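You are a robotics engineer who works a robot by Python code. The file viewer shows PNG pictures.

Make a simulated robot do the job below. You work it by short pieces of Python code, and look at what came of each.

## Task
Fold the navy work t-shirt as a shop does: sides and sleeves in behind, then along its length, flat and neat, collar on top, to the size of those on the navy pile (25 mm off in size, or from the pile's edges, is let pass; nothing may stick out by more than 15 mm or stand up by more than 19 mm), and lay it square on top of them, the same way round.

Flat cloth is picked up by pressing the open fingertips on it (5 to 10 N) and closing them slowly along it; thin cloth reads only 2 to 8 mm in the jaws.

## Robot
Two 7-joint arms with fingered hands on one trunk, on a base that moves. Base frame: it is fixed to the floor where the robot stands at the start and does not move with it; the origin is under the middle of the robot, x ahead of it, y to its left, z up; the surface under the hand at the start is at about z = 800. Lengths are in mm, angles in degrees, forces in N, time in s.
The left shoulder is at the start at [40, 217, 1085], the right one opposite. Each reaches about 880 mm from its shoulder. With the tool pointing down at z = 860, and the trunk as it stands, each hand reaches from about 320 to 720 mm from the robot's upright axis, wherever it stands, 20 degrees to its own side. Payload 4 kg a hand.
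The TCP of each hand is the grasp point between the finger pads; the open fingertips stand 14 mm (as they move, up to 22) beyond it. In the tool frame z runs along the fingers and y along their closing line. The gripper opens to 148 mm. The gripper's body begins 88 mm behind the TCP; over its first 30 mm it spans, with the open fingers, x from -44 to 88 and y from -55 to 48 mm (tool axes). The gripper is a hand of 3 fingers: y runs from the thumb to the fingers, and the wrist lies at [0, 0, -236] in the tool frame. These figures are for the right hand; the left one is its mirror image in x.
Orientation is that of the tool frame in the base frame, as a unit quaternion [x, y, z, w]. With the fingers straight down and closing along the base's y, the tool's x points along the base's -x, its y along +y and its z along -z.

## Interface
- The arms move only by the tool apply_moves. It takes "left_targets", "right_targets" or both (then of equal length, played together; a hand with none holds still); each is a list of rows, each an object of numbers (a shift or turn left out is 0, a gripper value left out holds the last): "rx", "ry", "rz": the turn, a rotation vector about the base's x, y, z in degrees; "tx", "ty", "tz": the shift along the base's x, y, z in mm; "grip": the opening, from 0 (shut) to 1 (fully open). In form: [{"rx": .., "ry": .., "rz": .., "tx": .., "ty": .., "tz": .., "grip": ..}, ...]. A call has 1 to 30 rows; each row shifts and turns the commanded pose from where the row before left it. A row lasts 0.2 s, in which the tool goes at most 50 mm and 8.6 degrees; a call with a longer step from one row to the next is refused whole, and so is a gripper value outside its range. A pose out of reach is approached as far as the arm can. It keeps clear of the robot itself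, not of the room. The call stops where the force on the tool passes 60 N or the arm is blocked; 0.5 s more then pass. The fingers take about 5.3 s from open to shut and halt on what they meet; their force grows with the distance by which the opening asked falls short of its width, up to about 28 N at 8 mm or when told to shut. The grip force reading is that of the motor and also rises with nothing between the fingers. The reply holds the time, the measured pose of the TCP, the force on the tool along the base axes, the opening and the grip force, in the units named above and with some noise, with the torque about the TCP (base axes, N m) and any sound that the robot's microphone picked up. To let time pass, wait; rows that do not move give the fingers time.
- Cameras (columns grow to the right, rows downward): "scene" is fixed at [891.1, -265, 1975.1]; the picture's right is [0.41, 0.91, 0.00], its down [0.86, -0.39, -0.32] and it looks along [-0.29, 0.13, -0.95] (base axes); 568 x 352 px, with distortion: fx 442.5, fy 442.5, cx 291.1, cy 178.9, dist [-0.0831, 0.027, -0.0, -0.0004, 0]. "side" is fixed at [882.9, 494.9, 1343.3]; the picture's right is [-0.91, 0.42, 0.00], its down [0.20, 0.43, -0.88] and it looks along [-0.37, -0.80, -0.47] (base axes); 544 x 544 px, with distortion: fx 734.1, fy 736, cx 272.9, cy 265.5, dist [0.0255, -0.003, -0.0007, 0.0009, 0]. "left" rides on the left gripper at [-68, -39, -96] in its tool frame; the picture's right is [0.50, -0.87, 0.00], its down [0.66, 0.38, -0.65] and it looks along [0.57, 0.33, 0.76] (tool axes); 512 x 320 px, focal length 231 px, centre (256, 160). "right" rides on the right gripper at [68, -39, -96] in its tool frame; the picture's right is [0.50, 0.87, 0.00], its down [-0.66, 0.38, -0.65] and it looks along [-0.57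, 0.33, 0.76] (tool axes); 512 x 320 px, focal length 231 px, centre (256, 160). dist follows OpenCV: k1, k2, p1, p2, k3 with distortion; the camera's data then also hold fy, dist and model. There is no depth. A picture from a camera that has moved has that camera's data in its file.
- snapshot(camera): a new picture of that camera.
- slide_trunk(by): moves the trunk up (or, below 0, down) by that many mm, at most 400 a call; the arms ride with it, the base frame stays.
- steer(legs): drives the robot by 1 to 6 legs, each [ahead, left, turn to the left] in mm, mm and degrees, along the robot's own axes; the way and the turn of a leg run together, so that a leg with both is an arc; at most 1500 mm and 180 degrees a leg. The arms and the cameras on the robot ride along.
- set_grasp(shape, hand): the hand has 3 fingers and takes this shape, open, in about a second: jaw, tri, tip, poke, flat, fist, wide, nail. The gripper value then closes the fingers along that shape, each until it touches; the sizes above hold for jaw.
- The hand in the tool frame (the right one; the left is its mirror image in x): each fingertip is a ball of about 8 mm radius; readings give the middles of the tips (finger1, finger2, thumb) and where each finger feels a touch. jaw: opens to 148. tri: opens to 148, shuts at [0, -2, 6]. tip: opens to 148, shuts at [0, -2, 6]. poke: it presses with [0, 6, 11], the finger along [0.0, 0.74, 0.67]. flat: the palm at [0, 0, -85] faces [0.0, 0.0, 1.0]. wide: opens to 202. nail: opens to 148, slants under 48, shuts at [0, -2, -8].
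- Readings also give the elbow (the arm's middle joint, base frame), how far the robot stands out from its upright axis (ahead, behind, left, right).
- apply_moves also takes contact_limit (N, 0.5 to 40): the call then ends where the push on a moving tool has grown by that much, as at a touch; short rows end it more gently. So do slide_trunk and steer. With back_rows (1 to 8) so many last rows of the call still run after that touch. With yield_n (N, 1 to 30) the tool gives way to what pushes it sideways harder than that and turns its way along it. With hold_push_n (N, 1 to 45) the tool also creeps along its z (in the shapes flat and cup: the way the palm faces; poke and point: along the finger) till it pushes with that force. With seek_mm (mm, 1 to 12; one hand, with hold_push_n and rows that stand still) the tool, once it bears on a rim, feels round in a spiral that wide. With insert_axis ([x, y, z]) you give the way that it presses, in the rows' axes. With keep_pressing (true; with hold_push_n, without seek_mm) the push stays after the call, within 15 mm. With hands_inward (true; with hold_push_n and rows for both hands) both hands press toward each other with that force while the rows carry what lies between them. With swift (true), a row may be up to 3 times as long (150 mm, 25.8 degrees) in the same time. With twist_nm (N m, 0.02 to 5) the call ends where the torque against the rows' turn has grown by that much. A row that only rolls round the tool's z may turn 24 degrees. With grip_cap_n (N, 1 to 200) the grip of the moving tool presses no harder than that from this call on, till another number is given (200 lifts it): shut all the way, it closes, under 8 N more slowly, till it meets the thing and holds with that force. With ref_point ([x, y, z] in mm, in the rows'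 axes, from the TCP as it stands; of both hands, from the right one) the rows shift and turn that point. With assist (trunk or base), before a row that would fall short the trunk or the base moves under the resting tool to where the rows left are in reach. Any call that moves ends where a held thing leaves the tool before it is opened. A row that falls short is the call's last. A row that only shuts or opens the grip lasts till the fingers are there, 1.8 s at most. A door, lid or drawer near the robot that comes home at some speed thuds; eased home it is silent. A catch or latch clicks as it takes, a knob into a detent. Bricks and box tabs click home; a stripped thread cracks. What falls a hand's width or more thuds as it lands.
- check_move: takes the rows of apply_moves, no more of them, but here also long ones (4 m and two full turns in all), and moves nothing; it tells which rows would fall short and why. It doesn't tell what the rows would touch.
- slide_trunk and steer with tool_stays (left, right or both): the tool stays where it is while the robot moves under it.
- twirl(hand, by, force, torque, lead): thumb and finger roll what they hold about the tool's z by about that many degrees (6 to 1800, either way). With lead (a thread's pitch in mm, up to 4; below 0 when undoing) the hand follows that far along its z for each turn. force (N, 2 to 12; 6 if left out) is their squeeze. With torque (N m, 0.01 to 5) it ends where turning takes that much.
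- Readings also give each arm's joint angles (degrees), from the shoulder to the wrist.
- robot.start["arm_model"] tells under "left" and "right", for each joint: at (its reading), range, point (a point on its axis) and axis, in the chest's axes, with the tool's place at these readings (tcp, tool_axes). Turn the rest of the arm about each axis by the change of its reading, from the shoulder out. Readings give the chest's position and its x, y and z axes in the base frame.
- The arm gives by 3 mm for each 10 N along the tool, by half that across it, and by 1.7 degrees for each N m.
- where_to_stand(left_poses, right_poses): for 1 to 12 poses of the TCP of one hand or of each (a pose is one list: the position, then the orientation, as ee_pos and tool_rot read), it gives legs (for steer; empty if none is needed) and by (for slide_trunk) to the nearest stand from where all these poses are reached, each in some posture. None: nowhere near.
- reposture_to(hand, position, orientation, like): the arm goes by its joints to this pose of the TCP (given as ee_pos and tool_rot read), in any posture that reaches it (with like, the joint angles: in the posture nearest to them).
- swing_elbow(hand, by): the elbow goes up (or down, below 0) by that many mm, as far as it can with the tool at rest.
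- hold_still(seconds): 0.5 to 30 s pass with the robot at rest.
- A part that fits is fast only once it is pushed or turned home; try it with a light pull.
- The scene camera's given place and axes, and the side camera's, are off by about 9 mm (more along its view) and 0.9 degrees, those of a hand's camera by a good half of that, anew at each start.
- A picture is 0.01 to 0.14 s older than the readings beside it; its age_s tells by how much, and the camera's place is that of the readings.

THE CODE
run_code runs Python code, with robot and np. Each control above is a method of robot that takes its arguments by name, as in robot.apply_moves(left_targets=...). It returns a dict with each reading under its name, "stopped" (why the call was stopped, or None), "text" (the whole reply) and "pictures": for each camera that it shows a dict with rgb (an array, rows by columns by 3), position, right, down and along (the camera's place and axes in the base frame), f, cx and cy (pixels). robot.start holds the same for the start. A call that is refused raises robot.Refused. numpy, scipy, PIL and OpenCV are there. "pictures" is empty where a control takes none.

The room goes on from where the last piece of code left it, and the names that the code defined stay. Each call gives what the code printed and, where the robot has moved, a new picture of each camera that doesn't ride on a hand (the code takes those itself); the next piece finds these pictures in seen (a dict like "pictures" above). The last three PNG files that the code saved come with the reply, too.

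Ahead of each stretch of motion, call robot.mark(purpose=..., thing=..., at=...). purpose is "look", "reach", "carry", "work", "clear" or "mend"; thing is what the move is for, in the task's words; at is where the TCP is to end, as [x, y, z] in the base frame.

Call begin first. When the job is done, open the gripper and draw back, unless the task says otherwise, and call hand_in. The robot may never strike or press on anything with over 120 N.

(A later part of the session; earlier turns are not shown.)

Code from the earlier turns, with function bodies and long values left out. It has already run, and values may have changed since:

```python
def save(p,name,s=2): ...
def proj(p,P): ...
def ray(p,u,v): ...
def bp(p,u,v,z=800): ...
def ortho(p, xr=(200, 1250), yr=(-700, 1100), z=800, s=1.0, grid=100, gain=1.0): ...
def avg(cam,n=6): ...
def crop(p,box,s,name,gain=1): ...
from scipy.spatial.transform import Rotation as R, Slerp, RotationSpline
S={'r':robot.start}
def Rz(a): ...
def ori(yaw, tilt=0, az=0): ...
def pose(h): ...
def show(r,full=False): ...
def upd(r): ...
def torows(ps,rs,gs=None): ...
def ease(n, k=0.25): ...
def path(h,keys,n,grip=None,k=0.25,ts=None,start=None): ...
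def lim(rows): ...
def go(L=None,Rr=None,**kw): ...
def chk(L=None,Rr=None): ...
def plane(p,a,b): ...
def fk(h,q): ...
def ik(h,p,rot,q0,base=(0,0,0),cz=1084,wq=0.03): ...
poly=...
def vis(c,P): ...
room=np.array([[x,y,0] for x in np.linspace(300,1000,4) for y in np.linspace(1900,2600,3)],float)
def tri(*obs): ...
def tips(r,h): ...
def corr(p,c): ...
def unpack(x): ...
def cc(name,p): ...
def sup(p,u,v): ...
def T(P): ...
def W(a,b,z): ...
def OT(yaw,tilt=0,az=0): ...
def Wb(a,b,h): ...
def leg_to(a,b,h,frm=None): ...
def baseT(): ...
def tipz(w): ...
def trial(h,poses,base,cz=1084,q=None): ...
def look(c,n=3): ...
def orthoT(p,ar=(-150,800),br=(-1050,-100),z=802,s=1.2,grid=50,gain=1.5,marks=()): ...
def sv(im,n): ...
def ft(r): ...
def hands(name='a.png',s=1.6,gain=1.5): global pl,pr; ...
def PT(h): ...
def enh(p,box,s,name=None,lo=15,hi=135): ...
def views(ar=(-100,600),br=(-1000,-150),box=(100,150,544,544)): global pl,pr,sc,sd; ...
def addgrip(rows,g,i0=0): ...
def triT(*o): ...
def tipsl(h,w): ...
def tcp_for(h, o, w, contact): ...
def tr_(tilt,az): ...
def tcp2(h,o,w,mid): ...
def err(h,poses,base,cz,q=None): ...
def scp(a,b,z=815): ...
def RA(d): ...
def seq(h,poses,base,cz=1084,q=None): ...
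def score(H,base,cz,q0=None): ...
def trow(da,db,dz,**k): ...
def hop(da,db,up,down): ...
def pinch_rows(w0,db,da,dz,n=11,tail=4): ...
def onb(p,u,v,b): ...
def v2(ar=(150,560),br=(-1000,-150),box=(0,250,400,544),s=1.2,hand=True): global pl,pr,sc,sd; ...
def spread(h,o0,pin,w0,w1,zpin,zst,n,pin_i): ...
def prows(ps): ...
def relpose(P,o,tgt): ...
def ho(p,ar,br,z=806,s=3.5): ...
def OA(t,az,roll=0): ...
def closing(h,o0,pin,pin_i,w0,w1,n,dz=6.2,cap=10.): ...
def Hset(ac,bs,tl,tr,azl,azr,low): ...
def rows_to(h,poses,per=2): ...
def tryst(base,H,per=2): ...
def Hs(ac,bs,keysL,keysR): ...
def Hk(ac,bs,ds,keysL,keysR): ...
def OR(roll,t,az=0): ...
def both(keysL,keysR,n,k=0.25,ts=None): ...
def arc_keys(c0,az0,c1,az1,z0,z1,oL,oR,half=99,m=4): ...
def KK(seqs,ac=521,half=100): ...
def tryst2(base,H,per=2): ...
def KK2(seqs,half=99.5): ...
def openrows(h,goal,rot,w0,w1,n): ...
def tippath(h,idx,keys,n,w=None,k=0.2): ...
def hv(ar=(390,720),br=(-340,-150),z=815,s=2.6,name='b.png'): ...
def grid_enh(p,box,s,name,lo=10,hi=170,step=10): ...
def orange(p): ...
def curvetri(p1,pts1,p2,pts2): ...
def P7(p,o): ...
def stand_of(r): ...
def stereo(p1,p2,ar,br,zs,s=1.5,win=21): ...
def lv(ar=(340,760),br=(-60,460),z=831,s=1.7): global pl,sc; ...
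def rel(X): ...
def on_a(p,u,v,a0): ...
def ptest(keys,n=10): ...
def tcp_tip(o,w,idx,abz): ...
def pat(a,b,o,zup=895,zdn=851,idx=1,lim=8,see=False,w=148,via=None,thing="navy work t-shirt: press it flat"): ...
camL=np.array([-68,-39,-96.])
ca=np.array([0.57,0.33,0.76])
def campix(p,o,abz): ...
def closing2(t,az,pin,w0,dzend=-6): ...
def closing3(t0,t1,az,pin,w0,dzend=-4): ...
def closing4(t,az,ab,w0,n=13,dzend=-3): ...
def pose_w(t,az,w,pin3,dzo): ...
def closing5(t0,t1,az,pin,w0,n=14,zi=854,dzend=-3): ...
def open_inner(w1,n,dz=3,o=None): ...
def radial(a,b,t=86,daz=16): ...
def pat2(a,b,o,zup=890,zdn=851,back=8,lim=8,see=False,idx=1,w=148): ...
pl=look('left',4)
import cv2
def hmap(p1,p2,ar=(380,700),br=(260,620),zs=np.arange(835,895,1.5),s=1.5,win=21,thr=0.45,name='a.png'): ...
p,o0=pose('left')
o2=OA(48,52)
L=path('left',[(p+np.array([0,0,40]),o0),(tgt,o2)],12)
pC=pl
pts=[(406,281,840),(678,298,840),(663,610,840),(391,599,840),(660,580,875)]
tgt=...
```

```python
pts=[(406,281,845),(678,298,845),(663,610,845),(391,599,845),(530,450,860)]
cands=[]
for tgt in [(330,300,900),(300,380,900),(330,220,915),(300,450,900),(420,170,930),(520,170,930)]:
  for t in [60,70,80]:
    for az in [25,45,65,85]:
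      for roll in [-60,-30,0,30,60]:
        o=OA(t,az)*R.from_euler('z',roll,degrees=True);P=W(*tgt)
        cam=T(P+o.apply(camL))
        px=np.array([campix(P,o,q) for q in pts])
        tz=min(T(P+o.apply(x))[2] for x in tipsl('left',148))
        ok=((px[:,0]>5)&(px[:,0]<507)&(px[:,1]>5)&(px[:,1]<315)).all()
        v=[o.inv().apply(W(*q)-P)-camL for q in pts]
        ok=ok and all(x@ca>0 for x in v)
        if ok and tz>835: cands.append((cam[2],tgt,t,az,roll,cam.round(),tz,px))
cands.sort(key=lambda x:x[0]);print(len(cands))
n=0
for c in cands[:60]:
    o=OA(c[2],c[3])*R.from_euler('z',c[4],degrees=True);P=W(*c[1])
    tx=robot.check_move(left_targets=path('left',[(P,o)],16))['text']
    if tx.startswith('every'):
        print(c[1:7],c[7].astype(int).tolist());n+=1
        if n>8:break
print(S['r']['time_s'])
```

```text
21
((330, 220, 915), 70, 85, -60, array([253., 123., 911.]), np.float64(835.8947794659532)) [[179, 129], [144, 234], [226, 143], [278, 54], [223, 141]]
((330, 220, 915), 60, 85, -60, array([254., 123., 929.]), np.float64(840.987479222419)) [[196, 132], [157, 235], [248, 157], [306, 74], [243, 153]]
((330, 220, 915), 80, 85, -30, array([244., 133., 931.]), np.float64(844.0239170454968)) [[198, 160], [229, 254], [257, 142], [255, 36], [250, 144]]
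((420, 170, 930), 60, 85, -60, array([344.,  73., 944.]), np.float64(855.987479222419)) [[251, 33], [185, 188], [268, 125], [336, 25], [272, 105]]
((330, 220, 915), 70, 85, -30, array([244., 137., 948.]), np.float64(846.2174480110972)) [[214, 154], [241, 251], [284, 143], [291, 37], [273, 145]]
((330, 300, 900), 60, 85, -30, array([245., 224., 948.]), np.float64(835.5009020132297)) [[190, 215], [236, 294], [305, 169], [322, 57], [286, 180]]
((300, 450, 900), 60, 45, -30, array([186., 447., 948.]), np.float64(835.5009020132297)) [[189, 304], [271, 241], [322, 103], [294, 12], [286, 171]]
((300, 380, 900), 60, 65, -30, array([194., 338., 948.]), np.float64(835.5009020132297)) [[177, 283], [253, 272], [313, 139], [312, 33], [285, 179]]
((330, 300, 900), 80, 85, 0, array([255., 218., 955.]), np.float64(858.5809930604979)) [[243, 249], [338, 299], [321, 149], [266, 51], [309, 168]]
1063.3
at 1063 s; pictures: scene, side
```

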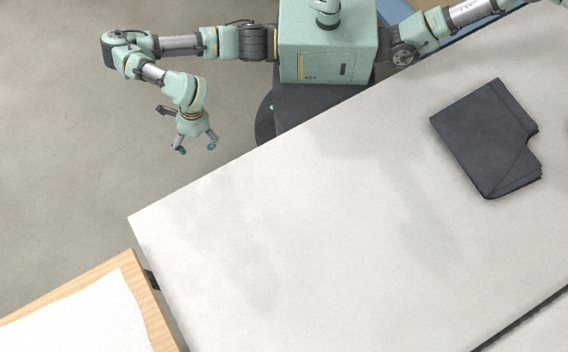

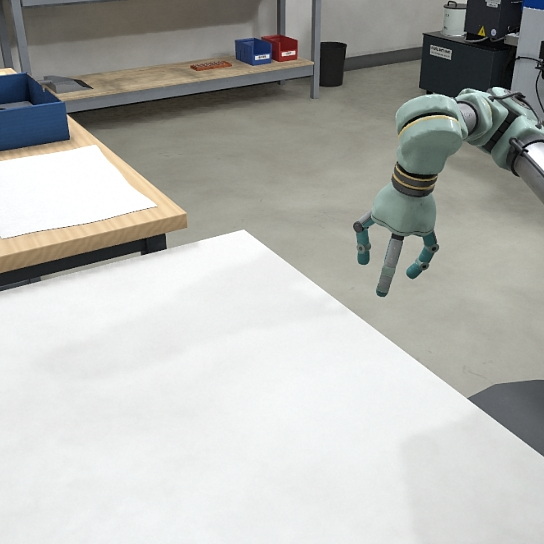

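```python
o=OA(70,85)*R.from_euler('z',-60,degrees=True);P=W(325,215,928)
p,o0=pose('left')
keys=[(W(375,280,985),Slerp([0,1],R.concatenate([o0,o]))(0.6)),(P,o)]
L=path('left',keys,17)
# clearance along the way
pp,oo=p.copy(),o0;worst=999
for row in L:
    pp=pp+np.array([row.get('tx',0),row.get('ty',0),row.get('tz',0)]);oo=R.from_rotvec(np.radians([row.get('rx',0),row.get('ry',0),row.get('rz',0)]))*oo
    for x in tipsl('left',148):
        q=T(pp+oo.apply(x))
        if 365<q[0] and 225<q[1]: worst=min(worst,q[2])
print('lowest tip over pile',worst,[T(P+o.apply(x)).round() for x in tipsl('left',148)])
tx=robot.check_move(left_targets=L)['text'];print(tx[:50])
if tx.startswith('every') and worst>895:
    robot.mark(purpose="clear",thing="navy work t-shirt",at=list(P))
    go(L)
    pD=look('left',6);grid_enh(pD,(100,0,400,280),3.5,'b.png',hi=170,step=20)
```

```text
lowest tip over pile 959.5708285595468 [array([323., 193., 849.]), array([397., 228., 964.]), array([256., 241., 964.])]
every row is in reach
left fingertips at the last 
t 1067.8 stopped None
  left [645.4, 645.8, 928.5] zyx [-149.2   54.3  -54.3] F [-2.2, 2.5, -1.5] w 147.8 gf 0.1 elb [444.0, 539.0, 1166.0]
  right [313.5, -324.9, 812.0] zyx [ 20.5   0.1 -12. ] F [-1.6, -0.4, 3.5] w 69.6 gf 0.1 elb [55.0, -408.0, 983.0]
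  base [185.6, 149.7, -26.5] chest [187.9, 151.4, 892.9] out [380.0, 280.0, 710.0, 630.0]
at 1068 s; pictures: scene, side, b.png
```

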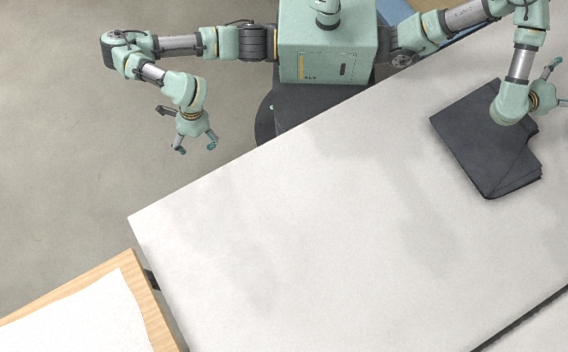

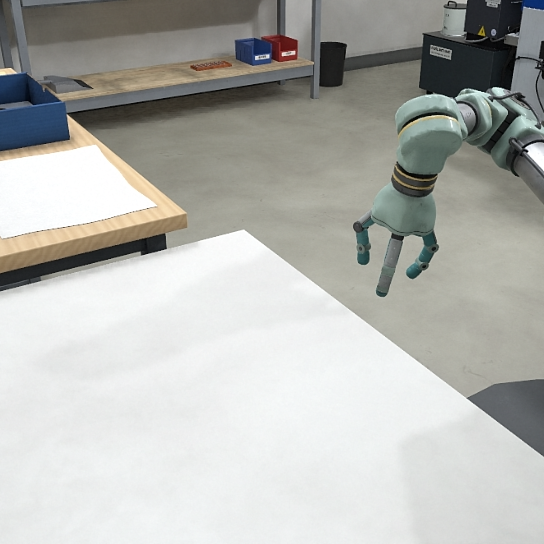

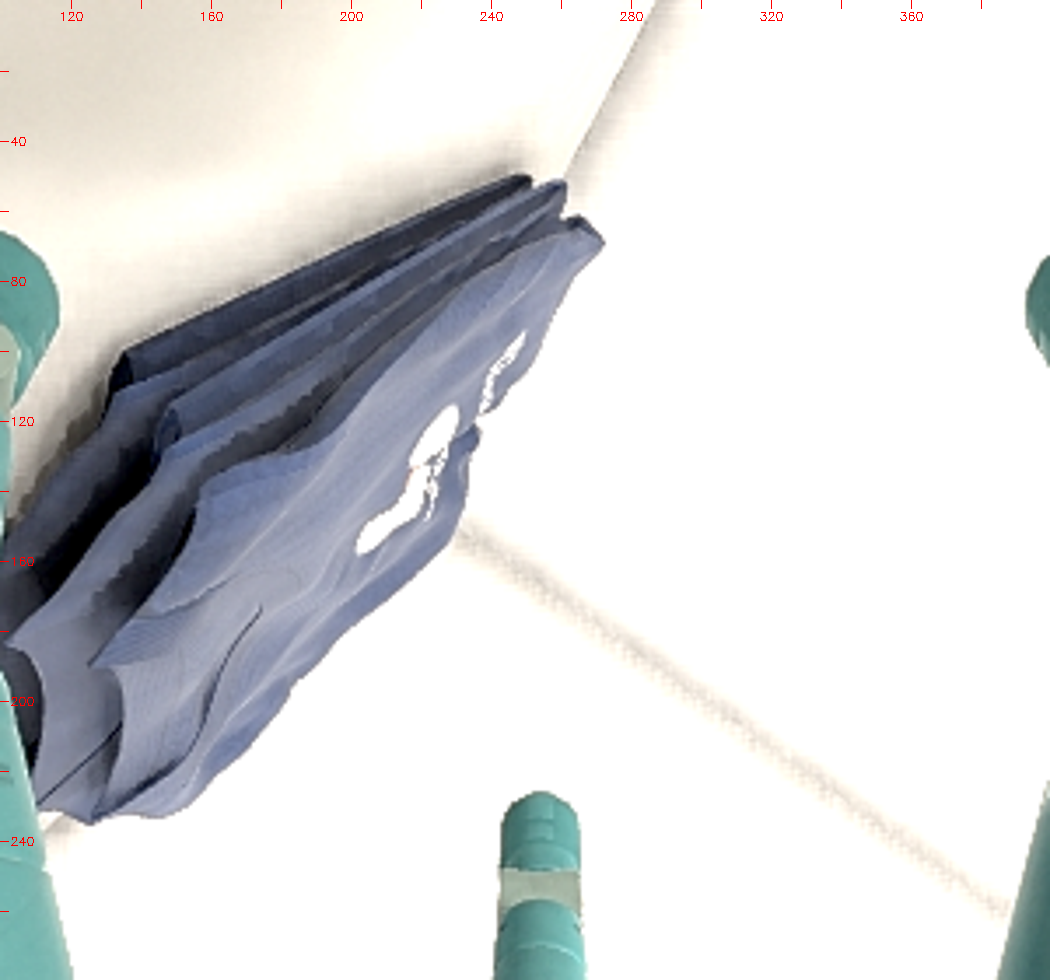

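```python
from PIL import Image, ImageDraw
def projp(p,X):
    v=np.asarray(X)-np.array(p['position']);z=v@np.array(p['along'])
    return np.stack([p['cx']+p['f']*(v@np.array(p['right']))/z,p['cy']+p['f']*(v@np.array(p['down']))/z],-1)
def level(p,abz,f=1100,w=1100,h=520):
    c=np.array(p['position']);al=W(*abz)-c;al/=np.linalg.norm(al);rt=np.cross(al,[0,0,1]);rt/=np.linalg.norm(rt);dn=np.cross(al,rt)
    u,v=np.meshgrid(np.arange(w)-w/2,np.arange(h)-h/2)
    X=c+al*1+rt*u[...,None]/f+dn*v[...,None]/f
    q=projp(p,X).astype(np.float32)
    img=(np.clip((p['rgb']-15.)/170,0,1)**0.8*255).astype(np.uint8)
    out=cv2.remap(img,q[...,0],q[...,1],cv2.INTER_CUBIC)
    return out,dict(position=c,along=al,right=rt,down=dn,f=f,cx=w/2,cy=h/2)
out,vc=level(pD,(520,400,845))
sv(out,'a.png')
im=Image.fromarray(out);d=ImageDraw.Draw(im)
cor=[(406,281),(467,248),(614,257),(678,298),(663,610),(391,599),(406,281)]
for z,col in [(800,'green'),(840,'yellow'),(860,'orange'),(880,'red')]:
    d.line([tuple(projp(vc,W(a,b,z))) for a,b in cor],fill=col,width=1)
sv(np.array(im),'c.png');print(T(pD['position']))
```

```text
[245.32928096 119.19654497 922.51250052]
at 1068 s; pictures: a.png, c.png
```

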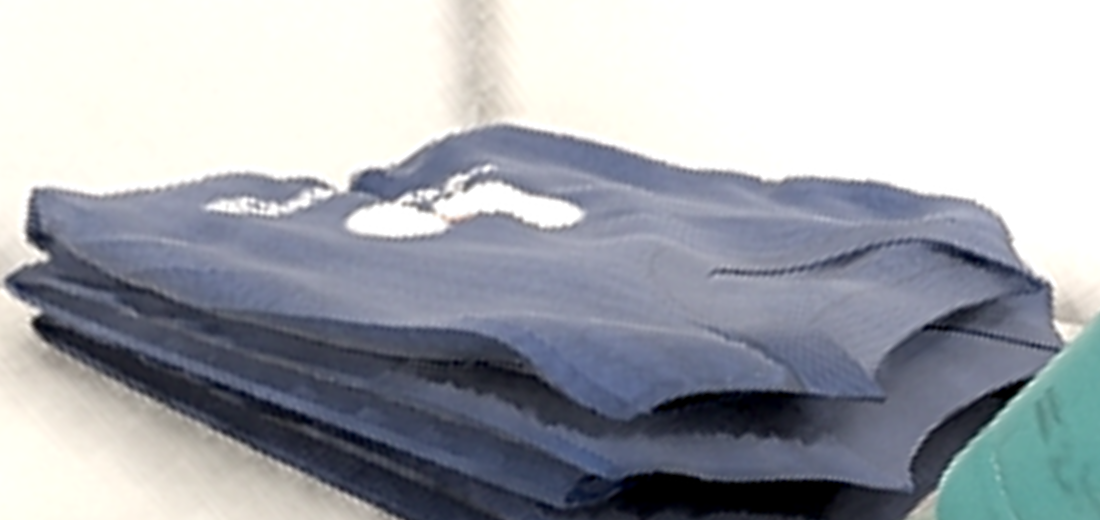

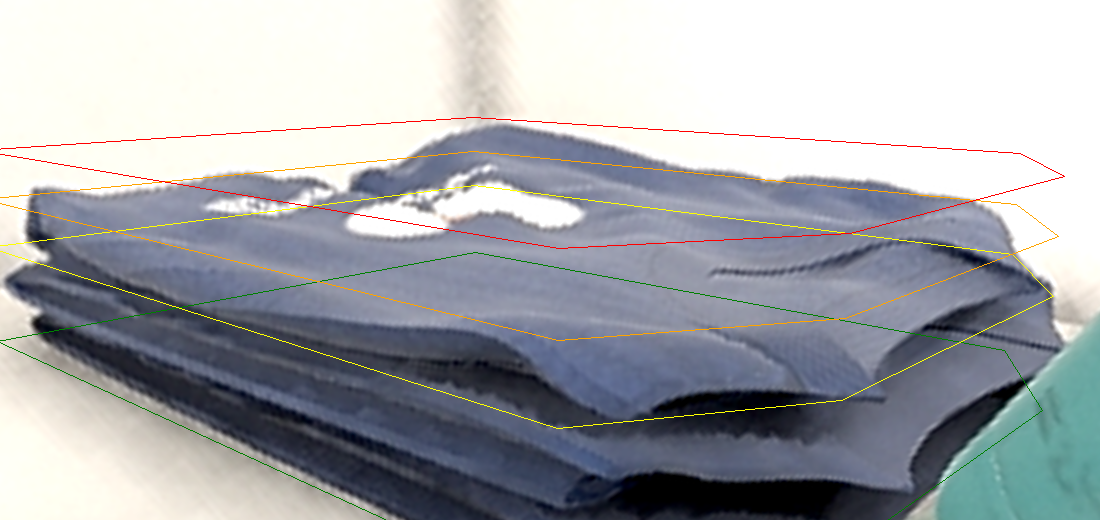

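```python
grid_enh(pD,(170,80,270,180),9,'a.png',hi=230,step=10)
grid_enh(pC,(130,0,330,140),5,'b.png',hi=230,step=10)
am=robot.start['arm_model']['left'];print(am if len(str(am))<1500 else str(am)[:1500])
print({k:S['r'][k] for k in S['r'] if 'chest' in k})
```

```text
{'at': [115.97, 20.93, -100.15, 80.96, -103.91, 114.22, -69.07], 'range': [[-66.0, 170.0], [-23.0, 147.0], [-147.0, 147.0], [2.0, 144.0], [-164.0, 164.0], [-164.0, 164.0], [-172.0, 172.0]], 'point': [[35.0, 147.1, 0.9], [35.0, 217.2, 0.9], [126.8, 256.4, 46.1], [352.8, 320.2, 151.5], [422.1, 259.4, 169.3], [520.3, 98.5, 181.2], [520.7, 98.4, 126.2]], 'axis': [[0.0, -1.0, 0.0006], [-0.442, 0.0006, 0.897], [-0.8378, -0.3575, -0.4126], [0.3786, 0.1641, -0.9109], [-0.5201, 0.8518, -0.0627], [0.3046, 0.8101, 0.501], [-0.0073, 0.0017, 1.0]], 'slides': [False, False, False, False, False, False, False], 'tcp': [522.1, 98.1, -54.5], 'tool_axes': [[-1.0, -0.0014, -0.0073], [-0.0014, 1.0, -0.0018], [0.0073, -0.0017, -1.0]]}
{'chest position': [187.9, 151.4, 892.9], 'chest axes': [[0.8956, -0.4448, -0.0024], [0.4448, 0.8956, 0.0], [0.0021, -0.0011, 1.0]]}
at 1068 s; pictures: a.png, b.png
```

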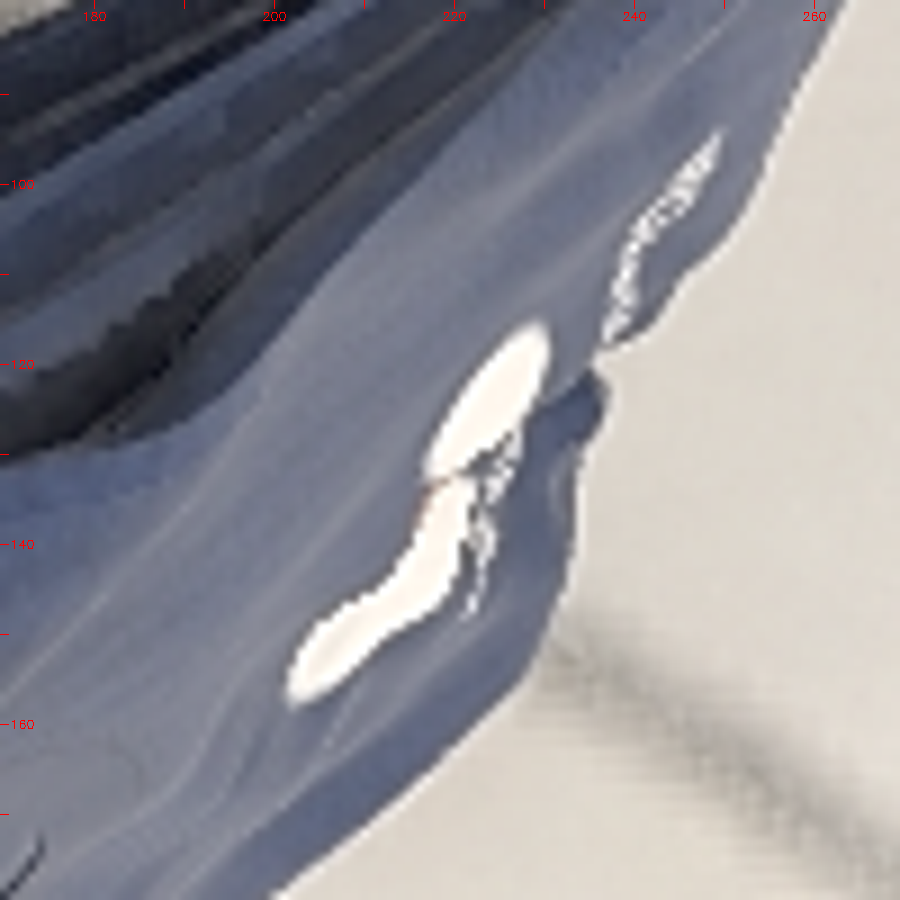

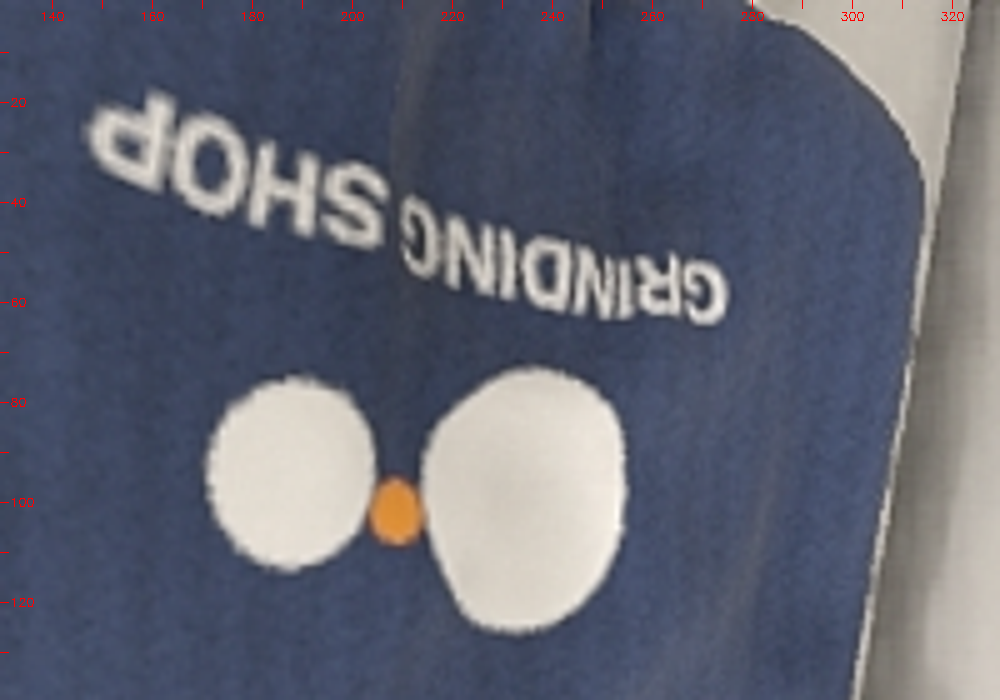

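```python
for nm,c,dd in [('P end',(150,24),(249,95)),('G end',(273,57),(222,147)),('orange',(208.5,102),(217,135)),('small disc',(188,94),(223.5,124)),('near neck',(152,268),(125,190)),('collar front',(222,190),(174,173))]:
    print(nm,triT((pC,*c),(pD,*dd)))
# far corner: silhouette rays in pD against silhouette of pC
def atdist(p,u,v,a=None,b=None):
    o=T(p['position']);d=T(np.array(p['position'])+ray(p,u,v))-o
    t=(a-o[0])/d[0] if a is not None else (b-o[1])/d[1]
    return (o+t*d).round(1)
for uv in [(233.5,140),(232,147),(229,154),(225,158),(215,166.5),(203,177)]:
    print(uv,[atdist(pD,*uv,b=575),atdist(pD,*uv,a=655)])
for uv in [(272,69),(258,91),(251,104),(241,116.5),(236,123),(233.5,131)]:
    print(uv,atdist(pD,*uv,b=575),atdist(pD,*uv,b=530))
for uv in [(196,182),(184,194),(172,212),(155,229),(148,233)]:
    print(uv,atdist(pD,*uv,a=660),atdist(pD,*uv,a=630))
```

```text
P end (array([435.6, 492.2, 863.5]), [0.3, 0.3])
G end (array([590.9, 516.6, 863.9]), [1.2, 1.2])
orange (array([507.3, 437.9, 857.5]), [0.0, 0.0])
small disc (array([481.6, 440.6, 858. ]), [0.2, 0.2])
near neck (array([471.8, 239.7, 841.5]), [0.2, 0.2])
collar front (array([541.2, 336.7, 849.6]), [6.2, 6.2])
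(233.5, 140) [array([602.6, 575. , 871.8]), array([655. , 641.9, 864.4])]
(232, 147) [array([624. , 575. , 877.7]), array([655. , 612.3, 874.1])]
(229, 154) [array([649.4, 575. , 880.6]), array([655. , 581.3, 880.1])]
(225, 158) [array([669.4, 575. , 877.2]), array([655. , 559.5, 878.7])]
(215, 166.5) [array([718. , 575. , 865.7]), array([655. , 514.3, 873.3])]
(203, 177) [array([784. , 575. , 850.8]), array([655. , 465.8, 868. ])]
(272, 69) [403.4 575.  864.7] [387.8 530.  870.4]
(258, 91) [457.9 575.  862.8] [436.9 530.  868.7]
(251, 104) [492.3 575.  864. ] [467.9 530.  869.8]
(241, 116.5) [533.6 575.  858.7] [505.1 530.  865. ]
(236, 123) [556.4 575.  856.1] [525.7 530.  862.7]
(233.5, 131) [579.8 575.  860.5] [546.8 530.  866.7]
(196, 182) [660.  446.9 862.9] [630.  423.2 867.2]
(184, 194) [660.  403.9 860.7] [630.  383.3 865.2]
(172, 212) [660.  355.7 866.5] [630.  338.6 870.5]
(155, 229) [660.  311.1 863.6] [630.  297.2 867.8]
(148, 233) [660.  298.8 859.1] [630.  285.8 863.7]
at 1068 s; pictures: none, as the robot has not moved
```

```python
import linecache
ks=[k for k in linecache.cache if k.startswith('code')]
ks.sort(key=lambda k:int(k[4:]))
print(len(ks),ks[:3],ks[-3:])
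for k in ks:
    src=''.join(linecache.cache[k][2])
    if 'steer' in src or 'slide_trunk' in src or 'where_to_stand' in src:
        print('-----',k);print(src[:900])
```

```text
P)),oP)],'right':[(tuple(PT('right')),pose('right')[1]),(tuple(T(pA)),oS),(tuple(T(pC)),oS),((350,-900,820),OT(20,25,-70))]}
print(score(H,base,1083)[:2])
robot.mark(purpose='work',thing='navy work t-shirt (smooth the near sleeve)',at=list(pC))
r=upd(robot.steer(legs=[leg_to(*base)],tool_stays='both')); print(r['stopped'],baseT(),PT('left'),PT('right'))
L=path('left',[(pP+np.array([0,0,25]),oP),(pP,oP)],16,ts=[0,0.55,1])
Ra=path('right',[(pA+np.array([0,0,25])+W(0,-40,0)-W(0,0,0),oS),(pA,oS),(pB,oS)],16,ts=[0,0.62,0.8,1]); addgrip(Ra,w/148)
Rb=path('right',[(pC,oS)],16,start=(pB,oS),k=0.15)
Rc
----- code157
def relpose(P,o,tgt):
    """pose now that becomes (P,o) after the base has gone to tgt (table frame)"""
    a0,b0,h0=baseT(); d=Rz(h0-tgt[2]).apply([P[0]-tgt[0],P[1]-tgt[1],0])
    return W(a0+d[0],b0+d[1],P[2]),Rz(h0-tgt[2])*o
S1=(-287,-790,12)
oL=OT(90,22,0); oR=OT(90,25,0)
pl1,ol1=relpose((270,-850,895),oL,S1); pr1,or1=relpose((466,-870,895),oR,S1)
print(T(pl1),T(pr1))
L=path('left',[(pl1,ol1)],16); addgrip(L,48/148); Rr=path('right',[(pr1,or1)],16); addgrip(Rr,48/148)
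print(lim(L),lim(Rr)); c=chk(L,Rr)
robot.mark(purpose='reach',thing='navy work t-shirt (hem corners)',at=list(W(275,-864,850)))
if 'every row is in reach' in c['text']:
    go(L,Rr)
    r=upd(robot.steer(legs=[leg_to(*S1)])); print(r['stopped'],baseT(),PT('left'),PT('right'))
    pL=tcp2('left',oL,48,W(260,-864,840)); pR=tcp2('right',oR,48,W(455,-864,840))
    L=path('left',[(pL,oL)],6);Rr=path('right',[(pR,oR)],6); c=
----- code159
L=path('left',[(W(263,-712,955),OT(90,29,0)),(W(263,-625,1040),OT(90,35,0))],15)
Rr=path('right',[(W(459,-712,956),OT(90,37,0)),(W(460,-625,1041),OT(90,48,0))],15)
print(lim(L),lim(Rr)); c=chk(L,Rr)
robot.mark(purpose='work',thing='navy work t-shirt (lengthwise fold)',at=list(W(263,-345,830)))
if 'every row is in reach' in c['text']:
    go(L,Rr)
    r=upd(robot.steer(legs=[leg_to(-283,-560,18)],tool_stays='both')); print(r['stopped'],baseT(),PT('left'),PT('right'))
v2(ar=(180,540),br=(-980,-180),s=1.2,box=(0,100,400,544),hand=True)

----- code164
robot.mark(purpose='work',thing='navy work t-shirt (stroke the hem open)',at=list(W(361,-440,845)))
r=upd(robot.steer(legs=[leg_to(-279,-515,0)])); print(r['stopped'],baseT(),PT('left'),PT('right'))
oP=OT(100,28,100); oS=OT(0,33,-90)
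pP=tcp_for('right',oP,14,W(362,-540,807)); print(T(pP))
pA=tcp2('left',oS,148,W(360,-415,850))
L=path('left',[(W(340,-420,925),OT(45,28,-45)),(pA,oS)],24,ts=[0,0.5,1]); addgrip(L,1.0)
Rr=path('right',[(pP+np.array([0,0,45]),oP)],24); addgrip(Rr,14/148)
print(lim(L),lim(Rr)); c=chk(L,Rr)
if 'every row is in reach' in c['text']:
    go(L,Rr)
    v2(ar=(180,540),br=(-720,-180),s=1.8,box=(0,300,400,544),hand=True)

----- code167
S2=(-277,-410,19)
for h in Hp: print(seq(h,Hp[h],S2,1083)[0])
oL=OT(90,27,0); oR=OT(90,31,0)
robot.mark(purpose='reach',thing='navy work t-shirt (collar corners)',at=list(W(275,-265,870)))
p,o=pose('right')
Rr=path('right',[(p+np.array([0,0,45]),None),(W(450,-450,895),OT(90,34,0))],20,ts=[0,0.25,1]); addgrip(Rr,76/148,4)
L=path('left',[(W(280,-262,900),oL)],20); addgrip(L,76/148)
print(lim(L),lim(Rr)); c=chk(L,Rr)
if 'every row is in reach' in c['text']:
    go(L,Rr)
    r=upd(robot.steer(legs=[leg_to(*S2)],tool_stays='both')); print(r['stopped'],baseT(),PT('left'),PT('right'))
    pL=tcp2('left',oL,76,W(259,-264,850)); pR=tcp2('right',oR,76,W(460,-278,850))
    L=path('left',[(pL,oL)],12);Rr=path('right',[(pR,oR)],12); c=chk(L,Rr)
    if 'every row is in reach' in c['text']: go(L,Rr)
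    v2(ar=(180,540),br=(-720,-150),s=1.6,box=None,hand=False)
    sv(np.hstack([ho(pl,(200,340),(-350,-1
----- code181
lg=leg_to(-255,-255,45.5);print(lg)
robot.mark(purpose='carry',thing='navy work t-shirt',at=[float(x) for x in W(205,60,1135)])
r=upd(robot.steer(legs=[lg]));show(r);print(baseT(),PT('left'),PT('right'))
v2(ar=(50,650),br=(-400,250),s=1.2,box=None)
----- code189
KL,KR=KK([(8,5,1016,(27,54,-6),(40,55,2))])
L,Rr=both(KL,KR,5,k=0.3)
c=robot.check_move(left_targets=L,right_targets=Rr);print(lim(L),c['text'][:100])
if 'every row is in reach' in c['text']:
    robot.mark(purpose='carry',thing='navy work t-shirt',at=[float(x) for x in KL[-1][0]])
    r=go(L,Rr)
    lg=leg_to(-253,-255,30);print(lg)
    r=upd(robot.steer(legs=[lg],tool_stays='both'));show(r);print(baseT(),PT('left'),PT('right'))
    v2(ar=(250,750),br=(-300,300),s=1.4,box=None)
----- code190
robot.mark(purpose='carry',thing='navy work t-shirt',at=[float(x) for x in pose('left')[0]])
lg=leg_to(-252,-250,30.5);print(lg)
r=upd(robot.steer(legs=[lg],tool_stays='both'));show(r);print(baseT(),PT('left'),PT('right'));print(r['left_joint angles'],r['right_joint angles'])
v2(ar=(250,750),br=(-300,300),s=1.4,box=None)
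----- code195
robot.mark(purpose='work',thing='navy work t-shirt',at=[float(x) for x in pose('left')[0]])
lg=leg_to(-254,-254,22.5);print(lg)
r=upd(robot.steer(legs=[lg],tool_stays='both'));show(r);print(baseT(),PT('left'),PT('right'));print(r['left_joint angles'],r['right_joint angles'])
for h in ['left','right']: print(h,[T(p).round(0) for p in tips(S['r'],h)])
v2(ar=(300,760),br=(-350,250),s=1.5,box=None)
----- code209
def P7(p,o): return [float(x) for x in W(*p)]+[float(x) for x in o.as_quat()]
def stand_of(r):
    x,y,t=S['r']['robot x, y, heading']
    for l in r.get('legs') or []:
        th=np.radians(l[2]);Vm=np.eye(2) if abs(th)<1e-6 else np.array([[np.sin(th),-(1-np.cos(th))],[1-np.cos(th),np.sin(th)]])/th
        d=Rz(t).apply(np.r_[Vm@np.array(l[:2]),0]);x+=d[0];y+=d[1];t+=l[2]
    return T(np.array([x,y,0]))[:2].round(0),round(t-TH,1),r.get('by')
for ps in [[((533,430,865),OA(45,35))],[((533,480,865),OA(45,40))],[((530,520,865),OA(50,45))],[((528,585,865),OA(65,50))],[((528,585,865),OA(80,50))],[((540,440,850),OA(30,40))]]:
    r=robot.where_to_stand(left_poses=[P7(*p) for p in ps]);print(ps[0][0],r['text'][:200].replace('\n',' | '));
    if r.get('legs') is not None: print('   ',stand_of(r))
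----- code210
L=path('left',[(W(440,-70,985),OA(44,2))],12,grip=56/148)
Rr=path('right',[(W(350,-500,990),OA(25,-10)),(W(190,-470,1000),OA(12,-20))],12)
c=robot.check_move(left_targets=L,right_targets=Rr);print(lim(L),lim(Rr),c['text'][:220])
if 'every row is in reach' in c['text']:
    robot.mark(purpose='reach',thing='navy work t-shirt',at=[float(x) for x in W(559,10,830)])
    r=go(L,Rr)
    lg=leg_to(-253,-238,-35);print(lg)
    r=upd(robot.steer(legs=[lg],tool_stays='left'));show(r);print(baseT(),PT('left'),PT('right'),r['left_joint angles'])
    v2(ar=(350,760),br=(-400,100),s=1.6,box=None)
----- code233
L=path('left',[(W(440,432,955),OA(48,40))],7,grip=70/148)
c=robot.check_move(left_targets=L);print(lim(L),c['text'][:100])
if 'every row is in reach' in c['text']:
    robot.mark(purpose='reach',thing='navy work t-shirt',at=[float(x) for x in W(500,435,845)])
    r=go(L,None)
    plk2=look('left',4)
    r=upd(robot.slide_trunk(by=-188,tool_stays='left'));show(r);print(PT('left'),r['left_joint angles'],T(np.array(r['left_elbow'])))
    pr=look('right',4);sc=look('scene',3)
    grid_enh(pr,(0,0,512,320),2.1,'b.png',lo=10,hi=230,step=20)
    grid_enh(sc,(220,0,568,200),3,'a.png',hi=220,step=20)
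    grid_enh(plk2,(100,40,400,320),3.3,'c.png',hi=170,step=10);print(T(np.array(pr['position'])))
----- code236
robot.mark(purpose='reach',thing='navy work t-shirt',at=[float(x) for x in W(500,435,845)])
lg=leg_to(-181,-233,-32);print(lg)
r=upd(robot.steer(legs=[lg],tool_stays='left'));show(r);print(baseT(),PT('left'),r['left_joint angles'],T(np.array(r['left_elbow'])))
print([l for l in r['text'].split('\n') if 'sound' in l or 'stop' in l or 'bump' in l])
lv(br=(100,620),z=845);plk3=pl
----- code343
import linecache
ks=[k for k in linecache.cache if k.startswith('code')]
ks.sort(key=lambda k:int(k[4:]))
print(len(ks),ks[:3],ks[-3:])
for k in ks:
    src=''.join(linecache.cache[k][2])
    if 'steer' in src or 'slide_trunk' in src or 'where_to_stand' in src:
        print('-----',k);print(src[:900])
at 1068 s; pictures: none, as the robot has not moved
```

```python
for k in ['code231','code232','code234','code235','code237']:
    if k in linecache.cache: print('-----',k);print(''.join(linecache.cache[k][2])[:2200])
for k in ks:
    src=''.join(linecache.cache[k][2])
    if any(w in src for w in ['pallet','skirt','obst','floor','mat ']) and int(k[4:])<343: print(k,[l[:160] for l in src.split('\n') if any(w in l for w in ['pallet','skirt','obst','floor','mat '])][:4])
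sc=look('scene',6);grid_enh(sc,(220,0,568,200),3,'a.png',hi=220,step=20)
print(S['r']['text'])
```

```text
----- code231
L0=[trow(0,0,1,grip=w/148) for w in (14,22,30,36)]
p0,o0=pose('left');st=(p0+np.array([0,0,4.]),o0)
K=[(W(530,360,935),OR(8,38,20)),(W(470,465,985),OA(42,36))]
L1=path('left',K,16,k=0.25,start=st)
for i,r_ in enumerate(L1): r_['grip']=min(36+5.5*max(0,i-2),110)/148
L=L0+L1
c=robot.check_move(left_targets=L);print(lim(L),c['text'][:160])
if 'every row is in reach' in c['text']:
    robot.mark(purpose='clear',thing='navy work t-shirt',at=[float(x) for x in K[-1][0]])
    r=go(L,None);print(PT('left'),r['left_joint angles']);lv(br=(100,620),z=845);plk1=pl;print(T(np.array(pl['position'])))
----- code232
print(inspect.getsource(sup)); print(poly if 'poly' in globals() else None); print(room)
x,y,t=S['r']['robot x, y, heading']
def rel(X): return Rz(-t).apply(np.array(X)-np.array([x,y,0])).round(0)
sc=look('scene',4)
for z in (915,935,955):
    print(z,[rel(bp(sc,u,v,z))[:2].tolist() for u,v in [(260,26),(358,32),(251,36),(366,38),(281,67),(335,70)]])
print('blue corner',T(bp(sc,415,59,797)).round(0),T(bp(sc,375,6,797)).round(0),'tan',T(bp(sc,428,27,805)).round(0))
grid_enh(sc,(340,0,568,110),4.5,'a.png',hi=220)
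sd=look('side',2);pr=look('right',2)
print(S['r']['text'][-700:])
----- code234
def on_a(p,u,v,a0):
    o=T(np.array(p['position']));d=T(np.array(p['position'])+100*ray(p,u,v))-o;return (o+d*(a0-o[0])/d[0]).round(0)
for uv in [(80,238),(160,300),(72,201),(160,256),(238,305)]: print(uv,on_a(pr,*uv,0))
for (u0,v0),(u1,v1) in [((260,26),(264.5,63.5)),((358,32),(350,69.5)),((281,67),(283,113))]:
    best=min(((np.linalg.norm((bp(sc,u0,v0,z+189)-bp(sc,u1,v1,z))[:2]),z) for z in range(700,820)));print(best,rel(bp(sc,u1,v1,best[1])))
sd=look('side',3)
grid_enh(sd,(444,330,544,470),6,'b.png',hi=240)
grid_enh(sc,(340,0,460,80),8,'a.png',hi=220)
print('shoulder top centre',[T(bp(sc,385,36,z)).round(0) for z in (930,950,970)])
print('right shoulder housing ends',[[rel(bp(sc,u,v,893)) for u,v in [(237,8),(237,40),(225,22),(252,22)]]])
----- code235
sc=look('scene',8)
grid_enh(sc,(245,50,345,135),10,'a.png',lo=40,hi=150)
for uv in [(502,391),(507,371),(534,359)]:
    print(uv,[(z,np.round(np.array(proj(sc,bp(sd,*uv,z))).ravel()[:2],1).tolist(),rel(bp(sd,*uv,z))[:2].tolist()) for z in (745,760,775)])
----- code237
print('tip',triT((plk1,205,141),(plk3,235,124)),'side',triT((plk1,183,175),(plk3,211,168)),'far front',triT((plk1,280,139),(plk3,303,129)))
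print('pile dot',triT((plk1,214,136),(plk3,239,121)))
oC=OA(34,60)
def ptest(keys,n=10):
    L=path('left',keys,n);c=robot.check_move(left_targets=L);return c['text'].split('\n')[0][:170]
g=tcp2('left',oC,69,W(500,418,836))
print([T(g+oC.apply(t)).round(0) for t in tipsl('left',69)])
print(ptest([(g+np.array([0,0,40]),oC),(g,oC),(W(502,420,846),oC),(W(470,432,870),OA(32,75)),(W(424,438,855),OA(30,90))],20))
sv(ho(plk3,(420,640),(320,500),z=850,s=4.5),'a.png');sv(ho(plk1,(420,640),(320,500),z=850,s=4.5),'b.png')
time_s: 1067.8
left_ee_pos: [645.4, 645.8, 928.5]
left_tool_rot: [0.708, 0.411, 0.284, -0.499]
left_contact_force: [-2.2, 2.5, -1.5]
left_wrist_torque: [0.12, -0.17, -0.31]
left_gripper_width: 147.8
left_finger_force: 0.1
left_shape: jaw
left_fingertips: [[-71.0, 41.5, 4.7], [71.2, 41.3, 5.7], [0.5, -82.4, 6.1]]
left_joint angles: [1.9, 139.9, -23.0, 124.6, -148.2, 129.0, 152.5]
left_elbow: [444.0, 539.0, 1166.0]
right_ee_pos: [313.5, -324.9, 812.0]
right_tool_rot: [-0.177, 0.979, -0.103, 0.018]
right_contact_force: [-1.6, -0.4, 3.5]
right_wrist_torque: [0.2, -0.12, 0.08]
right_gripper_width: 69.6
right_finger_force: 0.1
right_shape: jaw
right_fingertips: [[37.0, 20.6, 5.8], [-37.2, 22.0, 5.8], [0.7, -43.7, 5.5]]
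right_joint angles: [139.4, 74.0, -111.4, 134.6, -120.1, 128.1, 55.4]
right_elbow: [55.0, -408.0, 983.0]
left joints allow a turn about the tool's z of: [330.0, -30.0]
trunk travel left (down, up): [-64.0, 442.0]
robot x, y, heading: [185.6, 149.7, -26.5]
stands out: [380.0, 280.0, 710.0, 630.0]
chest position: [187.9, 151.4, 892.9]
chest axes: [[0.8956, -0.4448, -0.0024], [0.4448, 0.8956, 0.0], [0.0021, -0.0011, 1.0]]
at 1068 s; pictures: a.png
```

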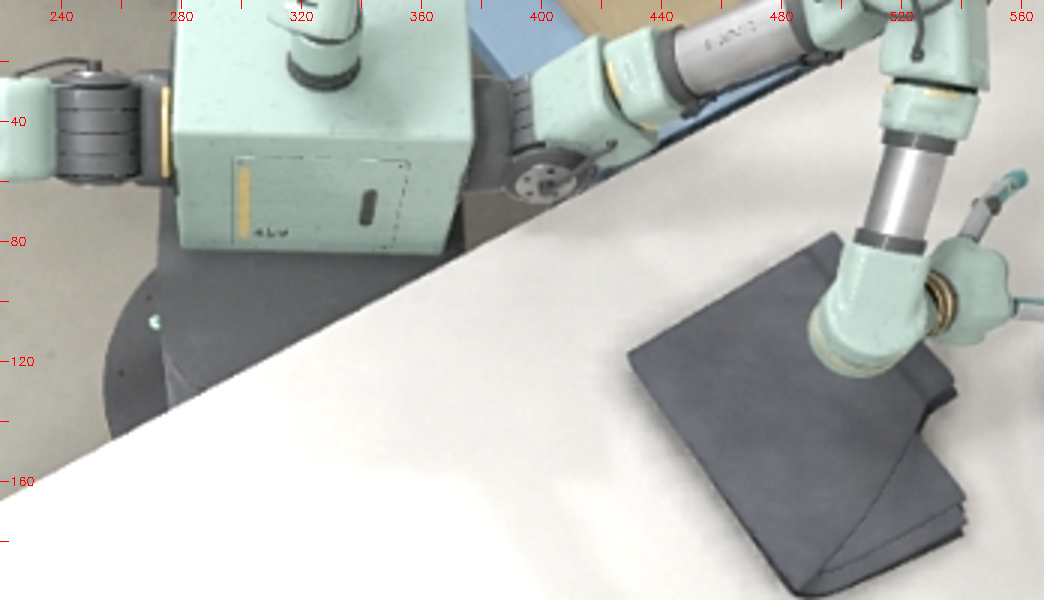

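```python
print(poly if 'poly' in globals() else None); print(room)
x,y,t=S['r']['robot x, y, heading']
def rel(X): return Rz(-t).apply(np.array(X)-np.array([x,y,0])).round(0)
print(baseT())
print('blue edge',[T(bp(sc,u,v,797)).round(0) for u,v in [(415,59),(375,8),(390,26)]])
print('white edge',[T(bp(sc,u,v,800)).round(0) for u,v in [(300,124),(370,85),(420,60)]])
for z in (940,960,980): print('chest top',z,[ (rel(bp(sc,u,v,z))[:2].tolist(),T(bp(sc,u,v,z))[:2].round().tolist()) for u,v in [(277.5,44),(377,46)]])
for z in (760,780,800): print('chest bottom',z,[ (rel(bp(sc,u,v,z))[:2].tolist(),T(bp(sc,u,v,z))[:2].round().tolist()) for u,v in [(280,82),(368,85)]])
for z in (720,750): print('skirt',z,[ (rel(bp(sc,u,v,z))[:2].tolist(),T(bp(sc,u,v,z))[:2].round().tolist()) for u,v in [(272,70),(275,130),(375,80),(375,66)]])
sd=look('side',3);grid_enh(sd,(394,330,544,480),6,'b.png',hi=240)
pr=look('right',3);grid_enh(pr,(0,0,512,320),2,'c.png',hi=230,step=20)
```

```text
[(240, 224), (268, 224), (274, 320), (234, 320)]
[[ 300.         1900.            0.        ]
 [ 300.         2250.            0.        ]
 [ 300.         2600.            0.        ]
 [ 533.33333333 1900.            0.        ]
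 [ 533.33333333 2250.            0.        ]
 [ 533.33333333 2600.            0.        ]
 [ 766.66666667 1900.            0.        ]
 [ 766.66666667 2250.            0.        ]
 [ 766.66666667 2600.            0.        ]
 [1000.         1900.            0.        ]
 [1000.         2250.            0.        ]
 [1000.         2600.            0.        ]]
[-181.1 -234.8  -32.1]
blue edge [array([-16.,  -3., 797.]), array([-241.,   -2.,  797.]), array([-158.,   -0.,  797.])]
white edge [array([  -2., -427.,  800.]), array([  -7., -178.,  800.]), array([ -3.,   6., 800.])]
chest top 940 [([78.0, -136.0], [-187.0, -391.0]), ([76.0, 140.0], [-42.0, -157.0])]
chest top 960 [([92.0, -134.0], [-174.0, -398.0]), ([91.0, 136.0], [-32.0, -168.0])]
chest top 980 [([107.0, -133.0], [-161.0, -404.0]), ([105.0, 132.0], [-22.0, -178.0])]
chest bottom 760 [([91.0, -135.0], [-176.0, -398.0]), ([94.0, 141.0], [-27.0, -165.0])]
chest bottom 780 [([103.0, -134.0], [-165.0, -403.0]), ([106.0, 137.0], [-19.0, -174.0])]
chest bottom 800 [([115.0, -133.0], [-154.0, -408.0]), ([118.0, 134.0], [-10.0, -183.0])]
skirt 720 [([23.0, -166.0], [-250.0, -388.0]), ([239.0, -146.0], [-56.0, -485.0]), ([50.0, 170.0], [-48.0, -117.0]), ([-3.0, 172.0], [-92.0, -88.0])]
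skirt 750 [([42.0, -164.0], [-233.0, -396.0]), ([253.0, -144.0], [-43.0, -491.0]), ([69.0, 165.0], [-35.0, -132.0]), ([17.0, 167.0], [-78.0, -103.0])]
at 1068 s; pictures: b.png, c.png
```

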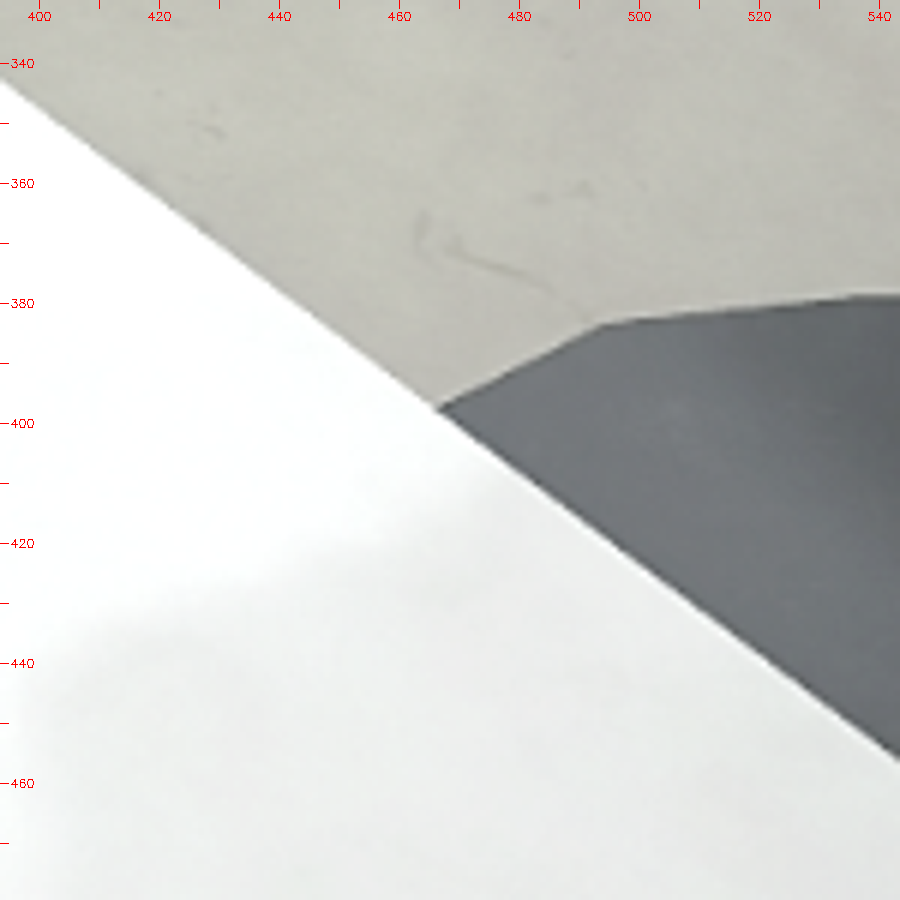

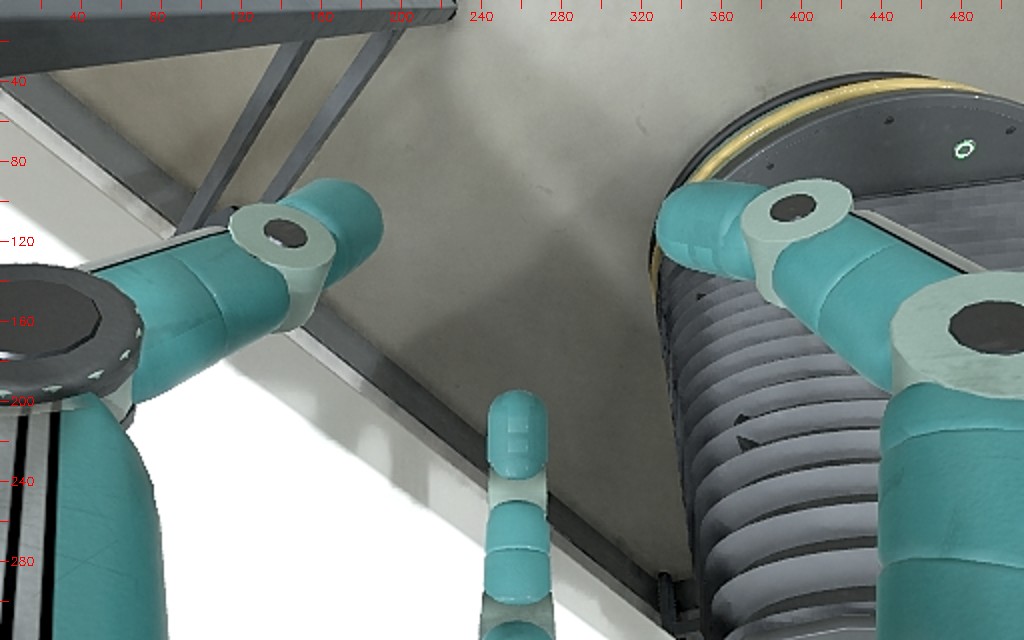

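```python
s0=robot.start['pictures']['scene']
s0c=dict(s0)
try: s0c=cc('scene',s0)
except Exception as e: print(e)
grid_enh(s0c,(300,0,500,125),5.2,'a.png',lo=10,hi=220,step=20)
pr=look('right',8);grid_enh(pr,(250,200,420,320),6,'b.png',lo=10,hi=140,step=10)
print(T(pr['position']))
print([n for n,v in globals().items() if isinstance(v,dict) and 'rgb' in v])
r=robot.where_to_stand(left_poses=[[float(x) for x in tcp_tip(radial(650,565),148,1,(650,565,852))]+[float(x) for x in radial(650,565).as_quat()]]);print(r['text'][:300],stand_of(r) if r.get('legs') is not None else None)
```

```text
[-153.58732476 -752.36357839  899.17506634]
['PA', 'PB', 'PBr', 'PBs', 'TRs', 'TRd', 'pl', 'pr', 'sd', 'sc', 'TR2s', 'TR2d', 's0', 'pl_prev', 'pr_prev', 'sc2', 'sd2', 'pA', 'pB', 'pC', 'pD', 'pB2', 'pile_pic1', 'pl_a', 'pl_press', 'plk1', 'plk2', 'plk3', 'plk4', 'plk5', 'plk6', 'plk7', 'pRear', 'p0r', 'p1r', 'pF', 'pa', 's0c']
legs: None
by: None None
at 1068 s; pictures: scene, side, a.png, b.png
```

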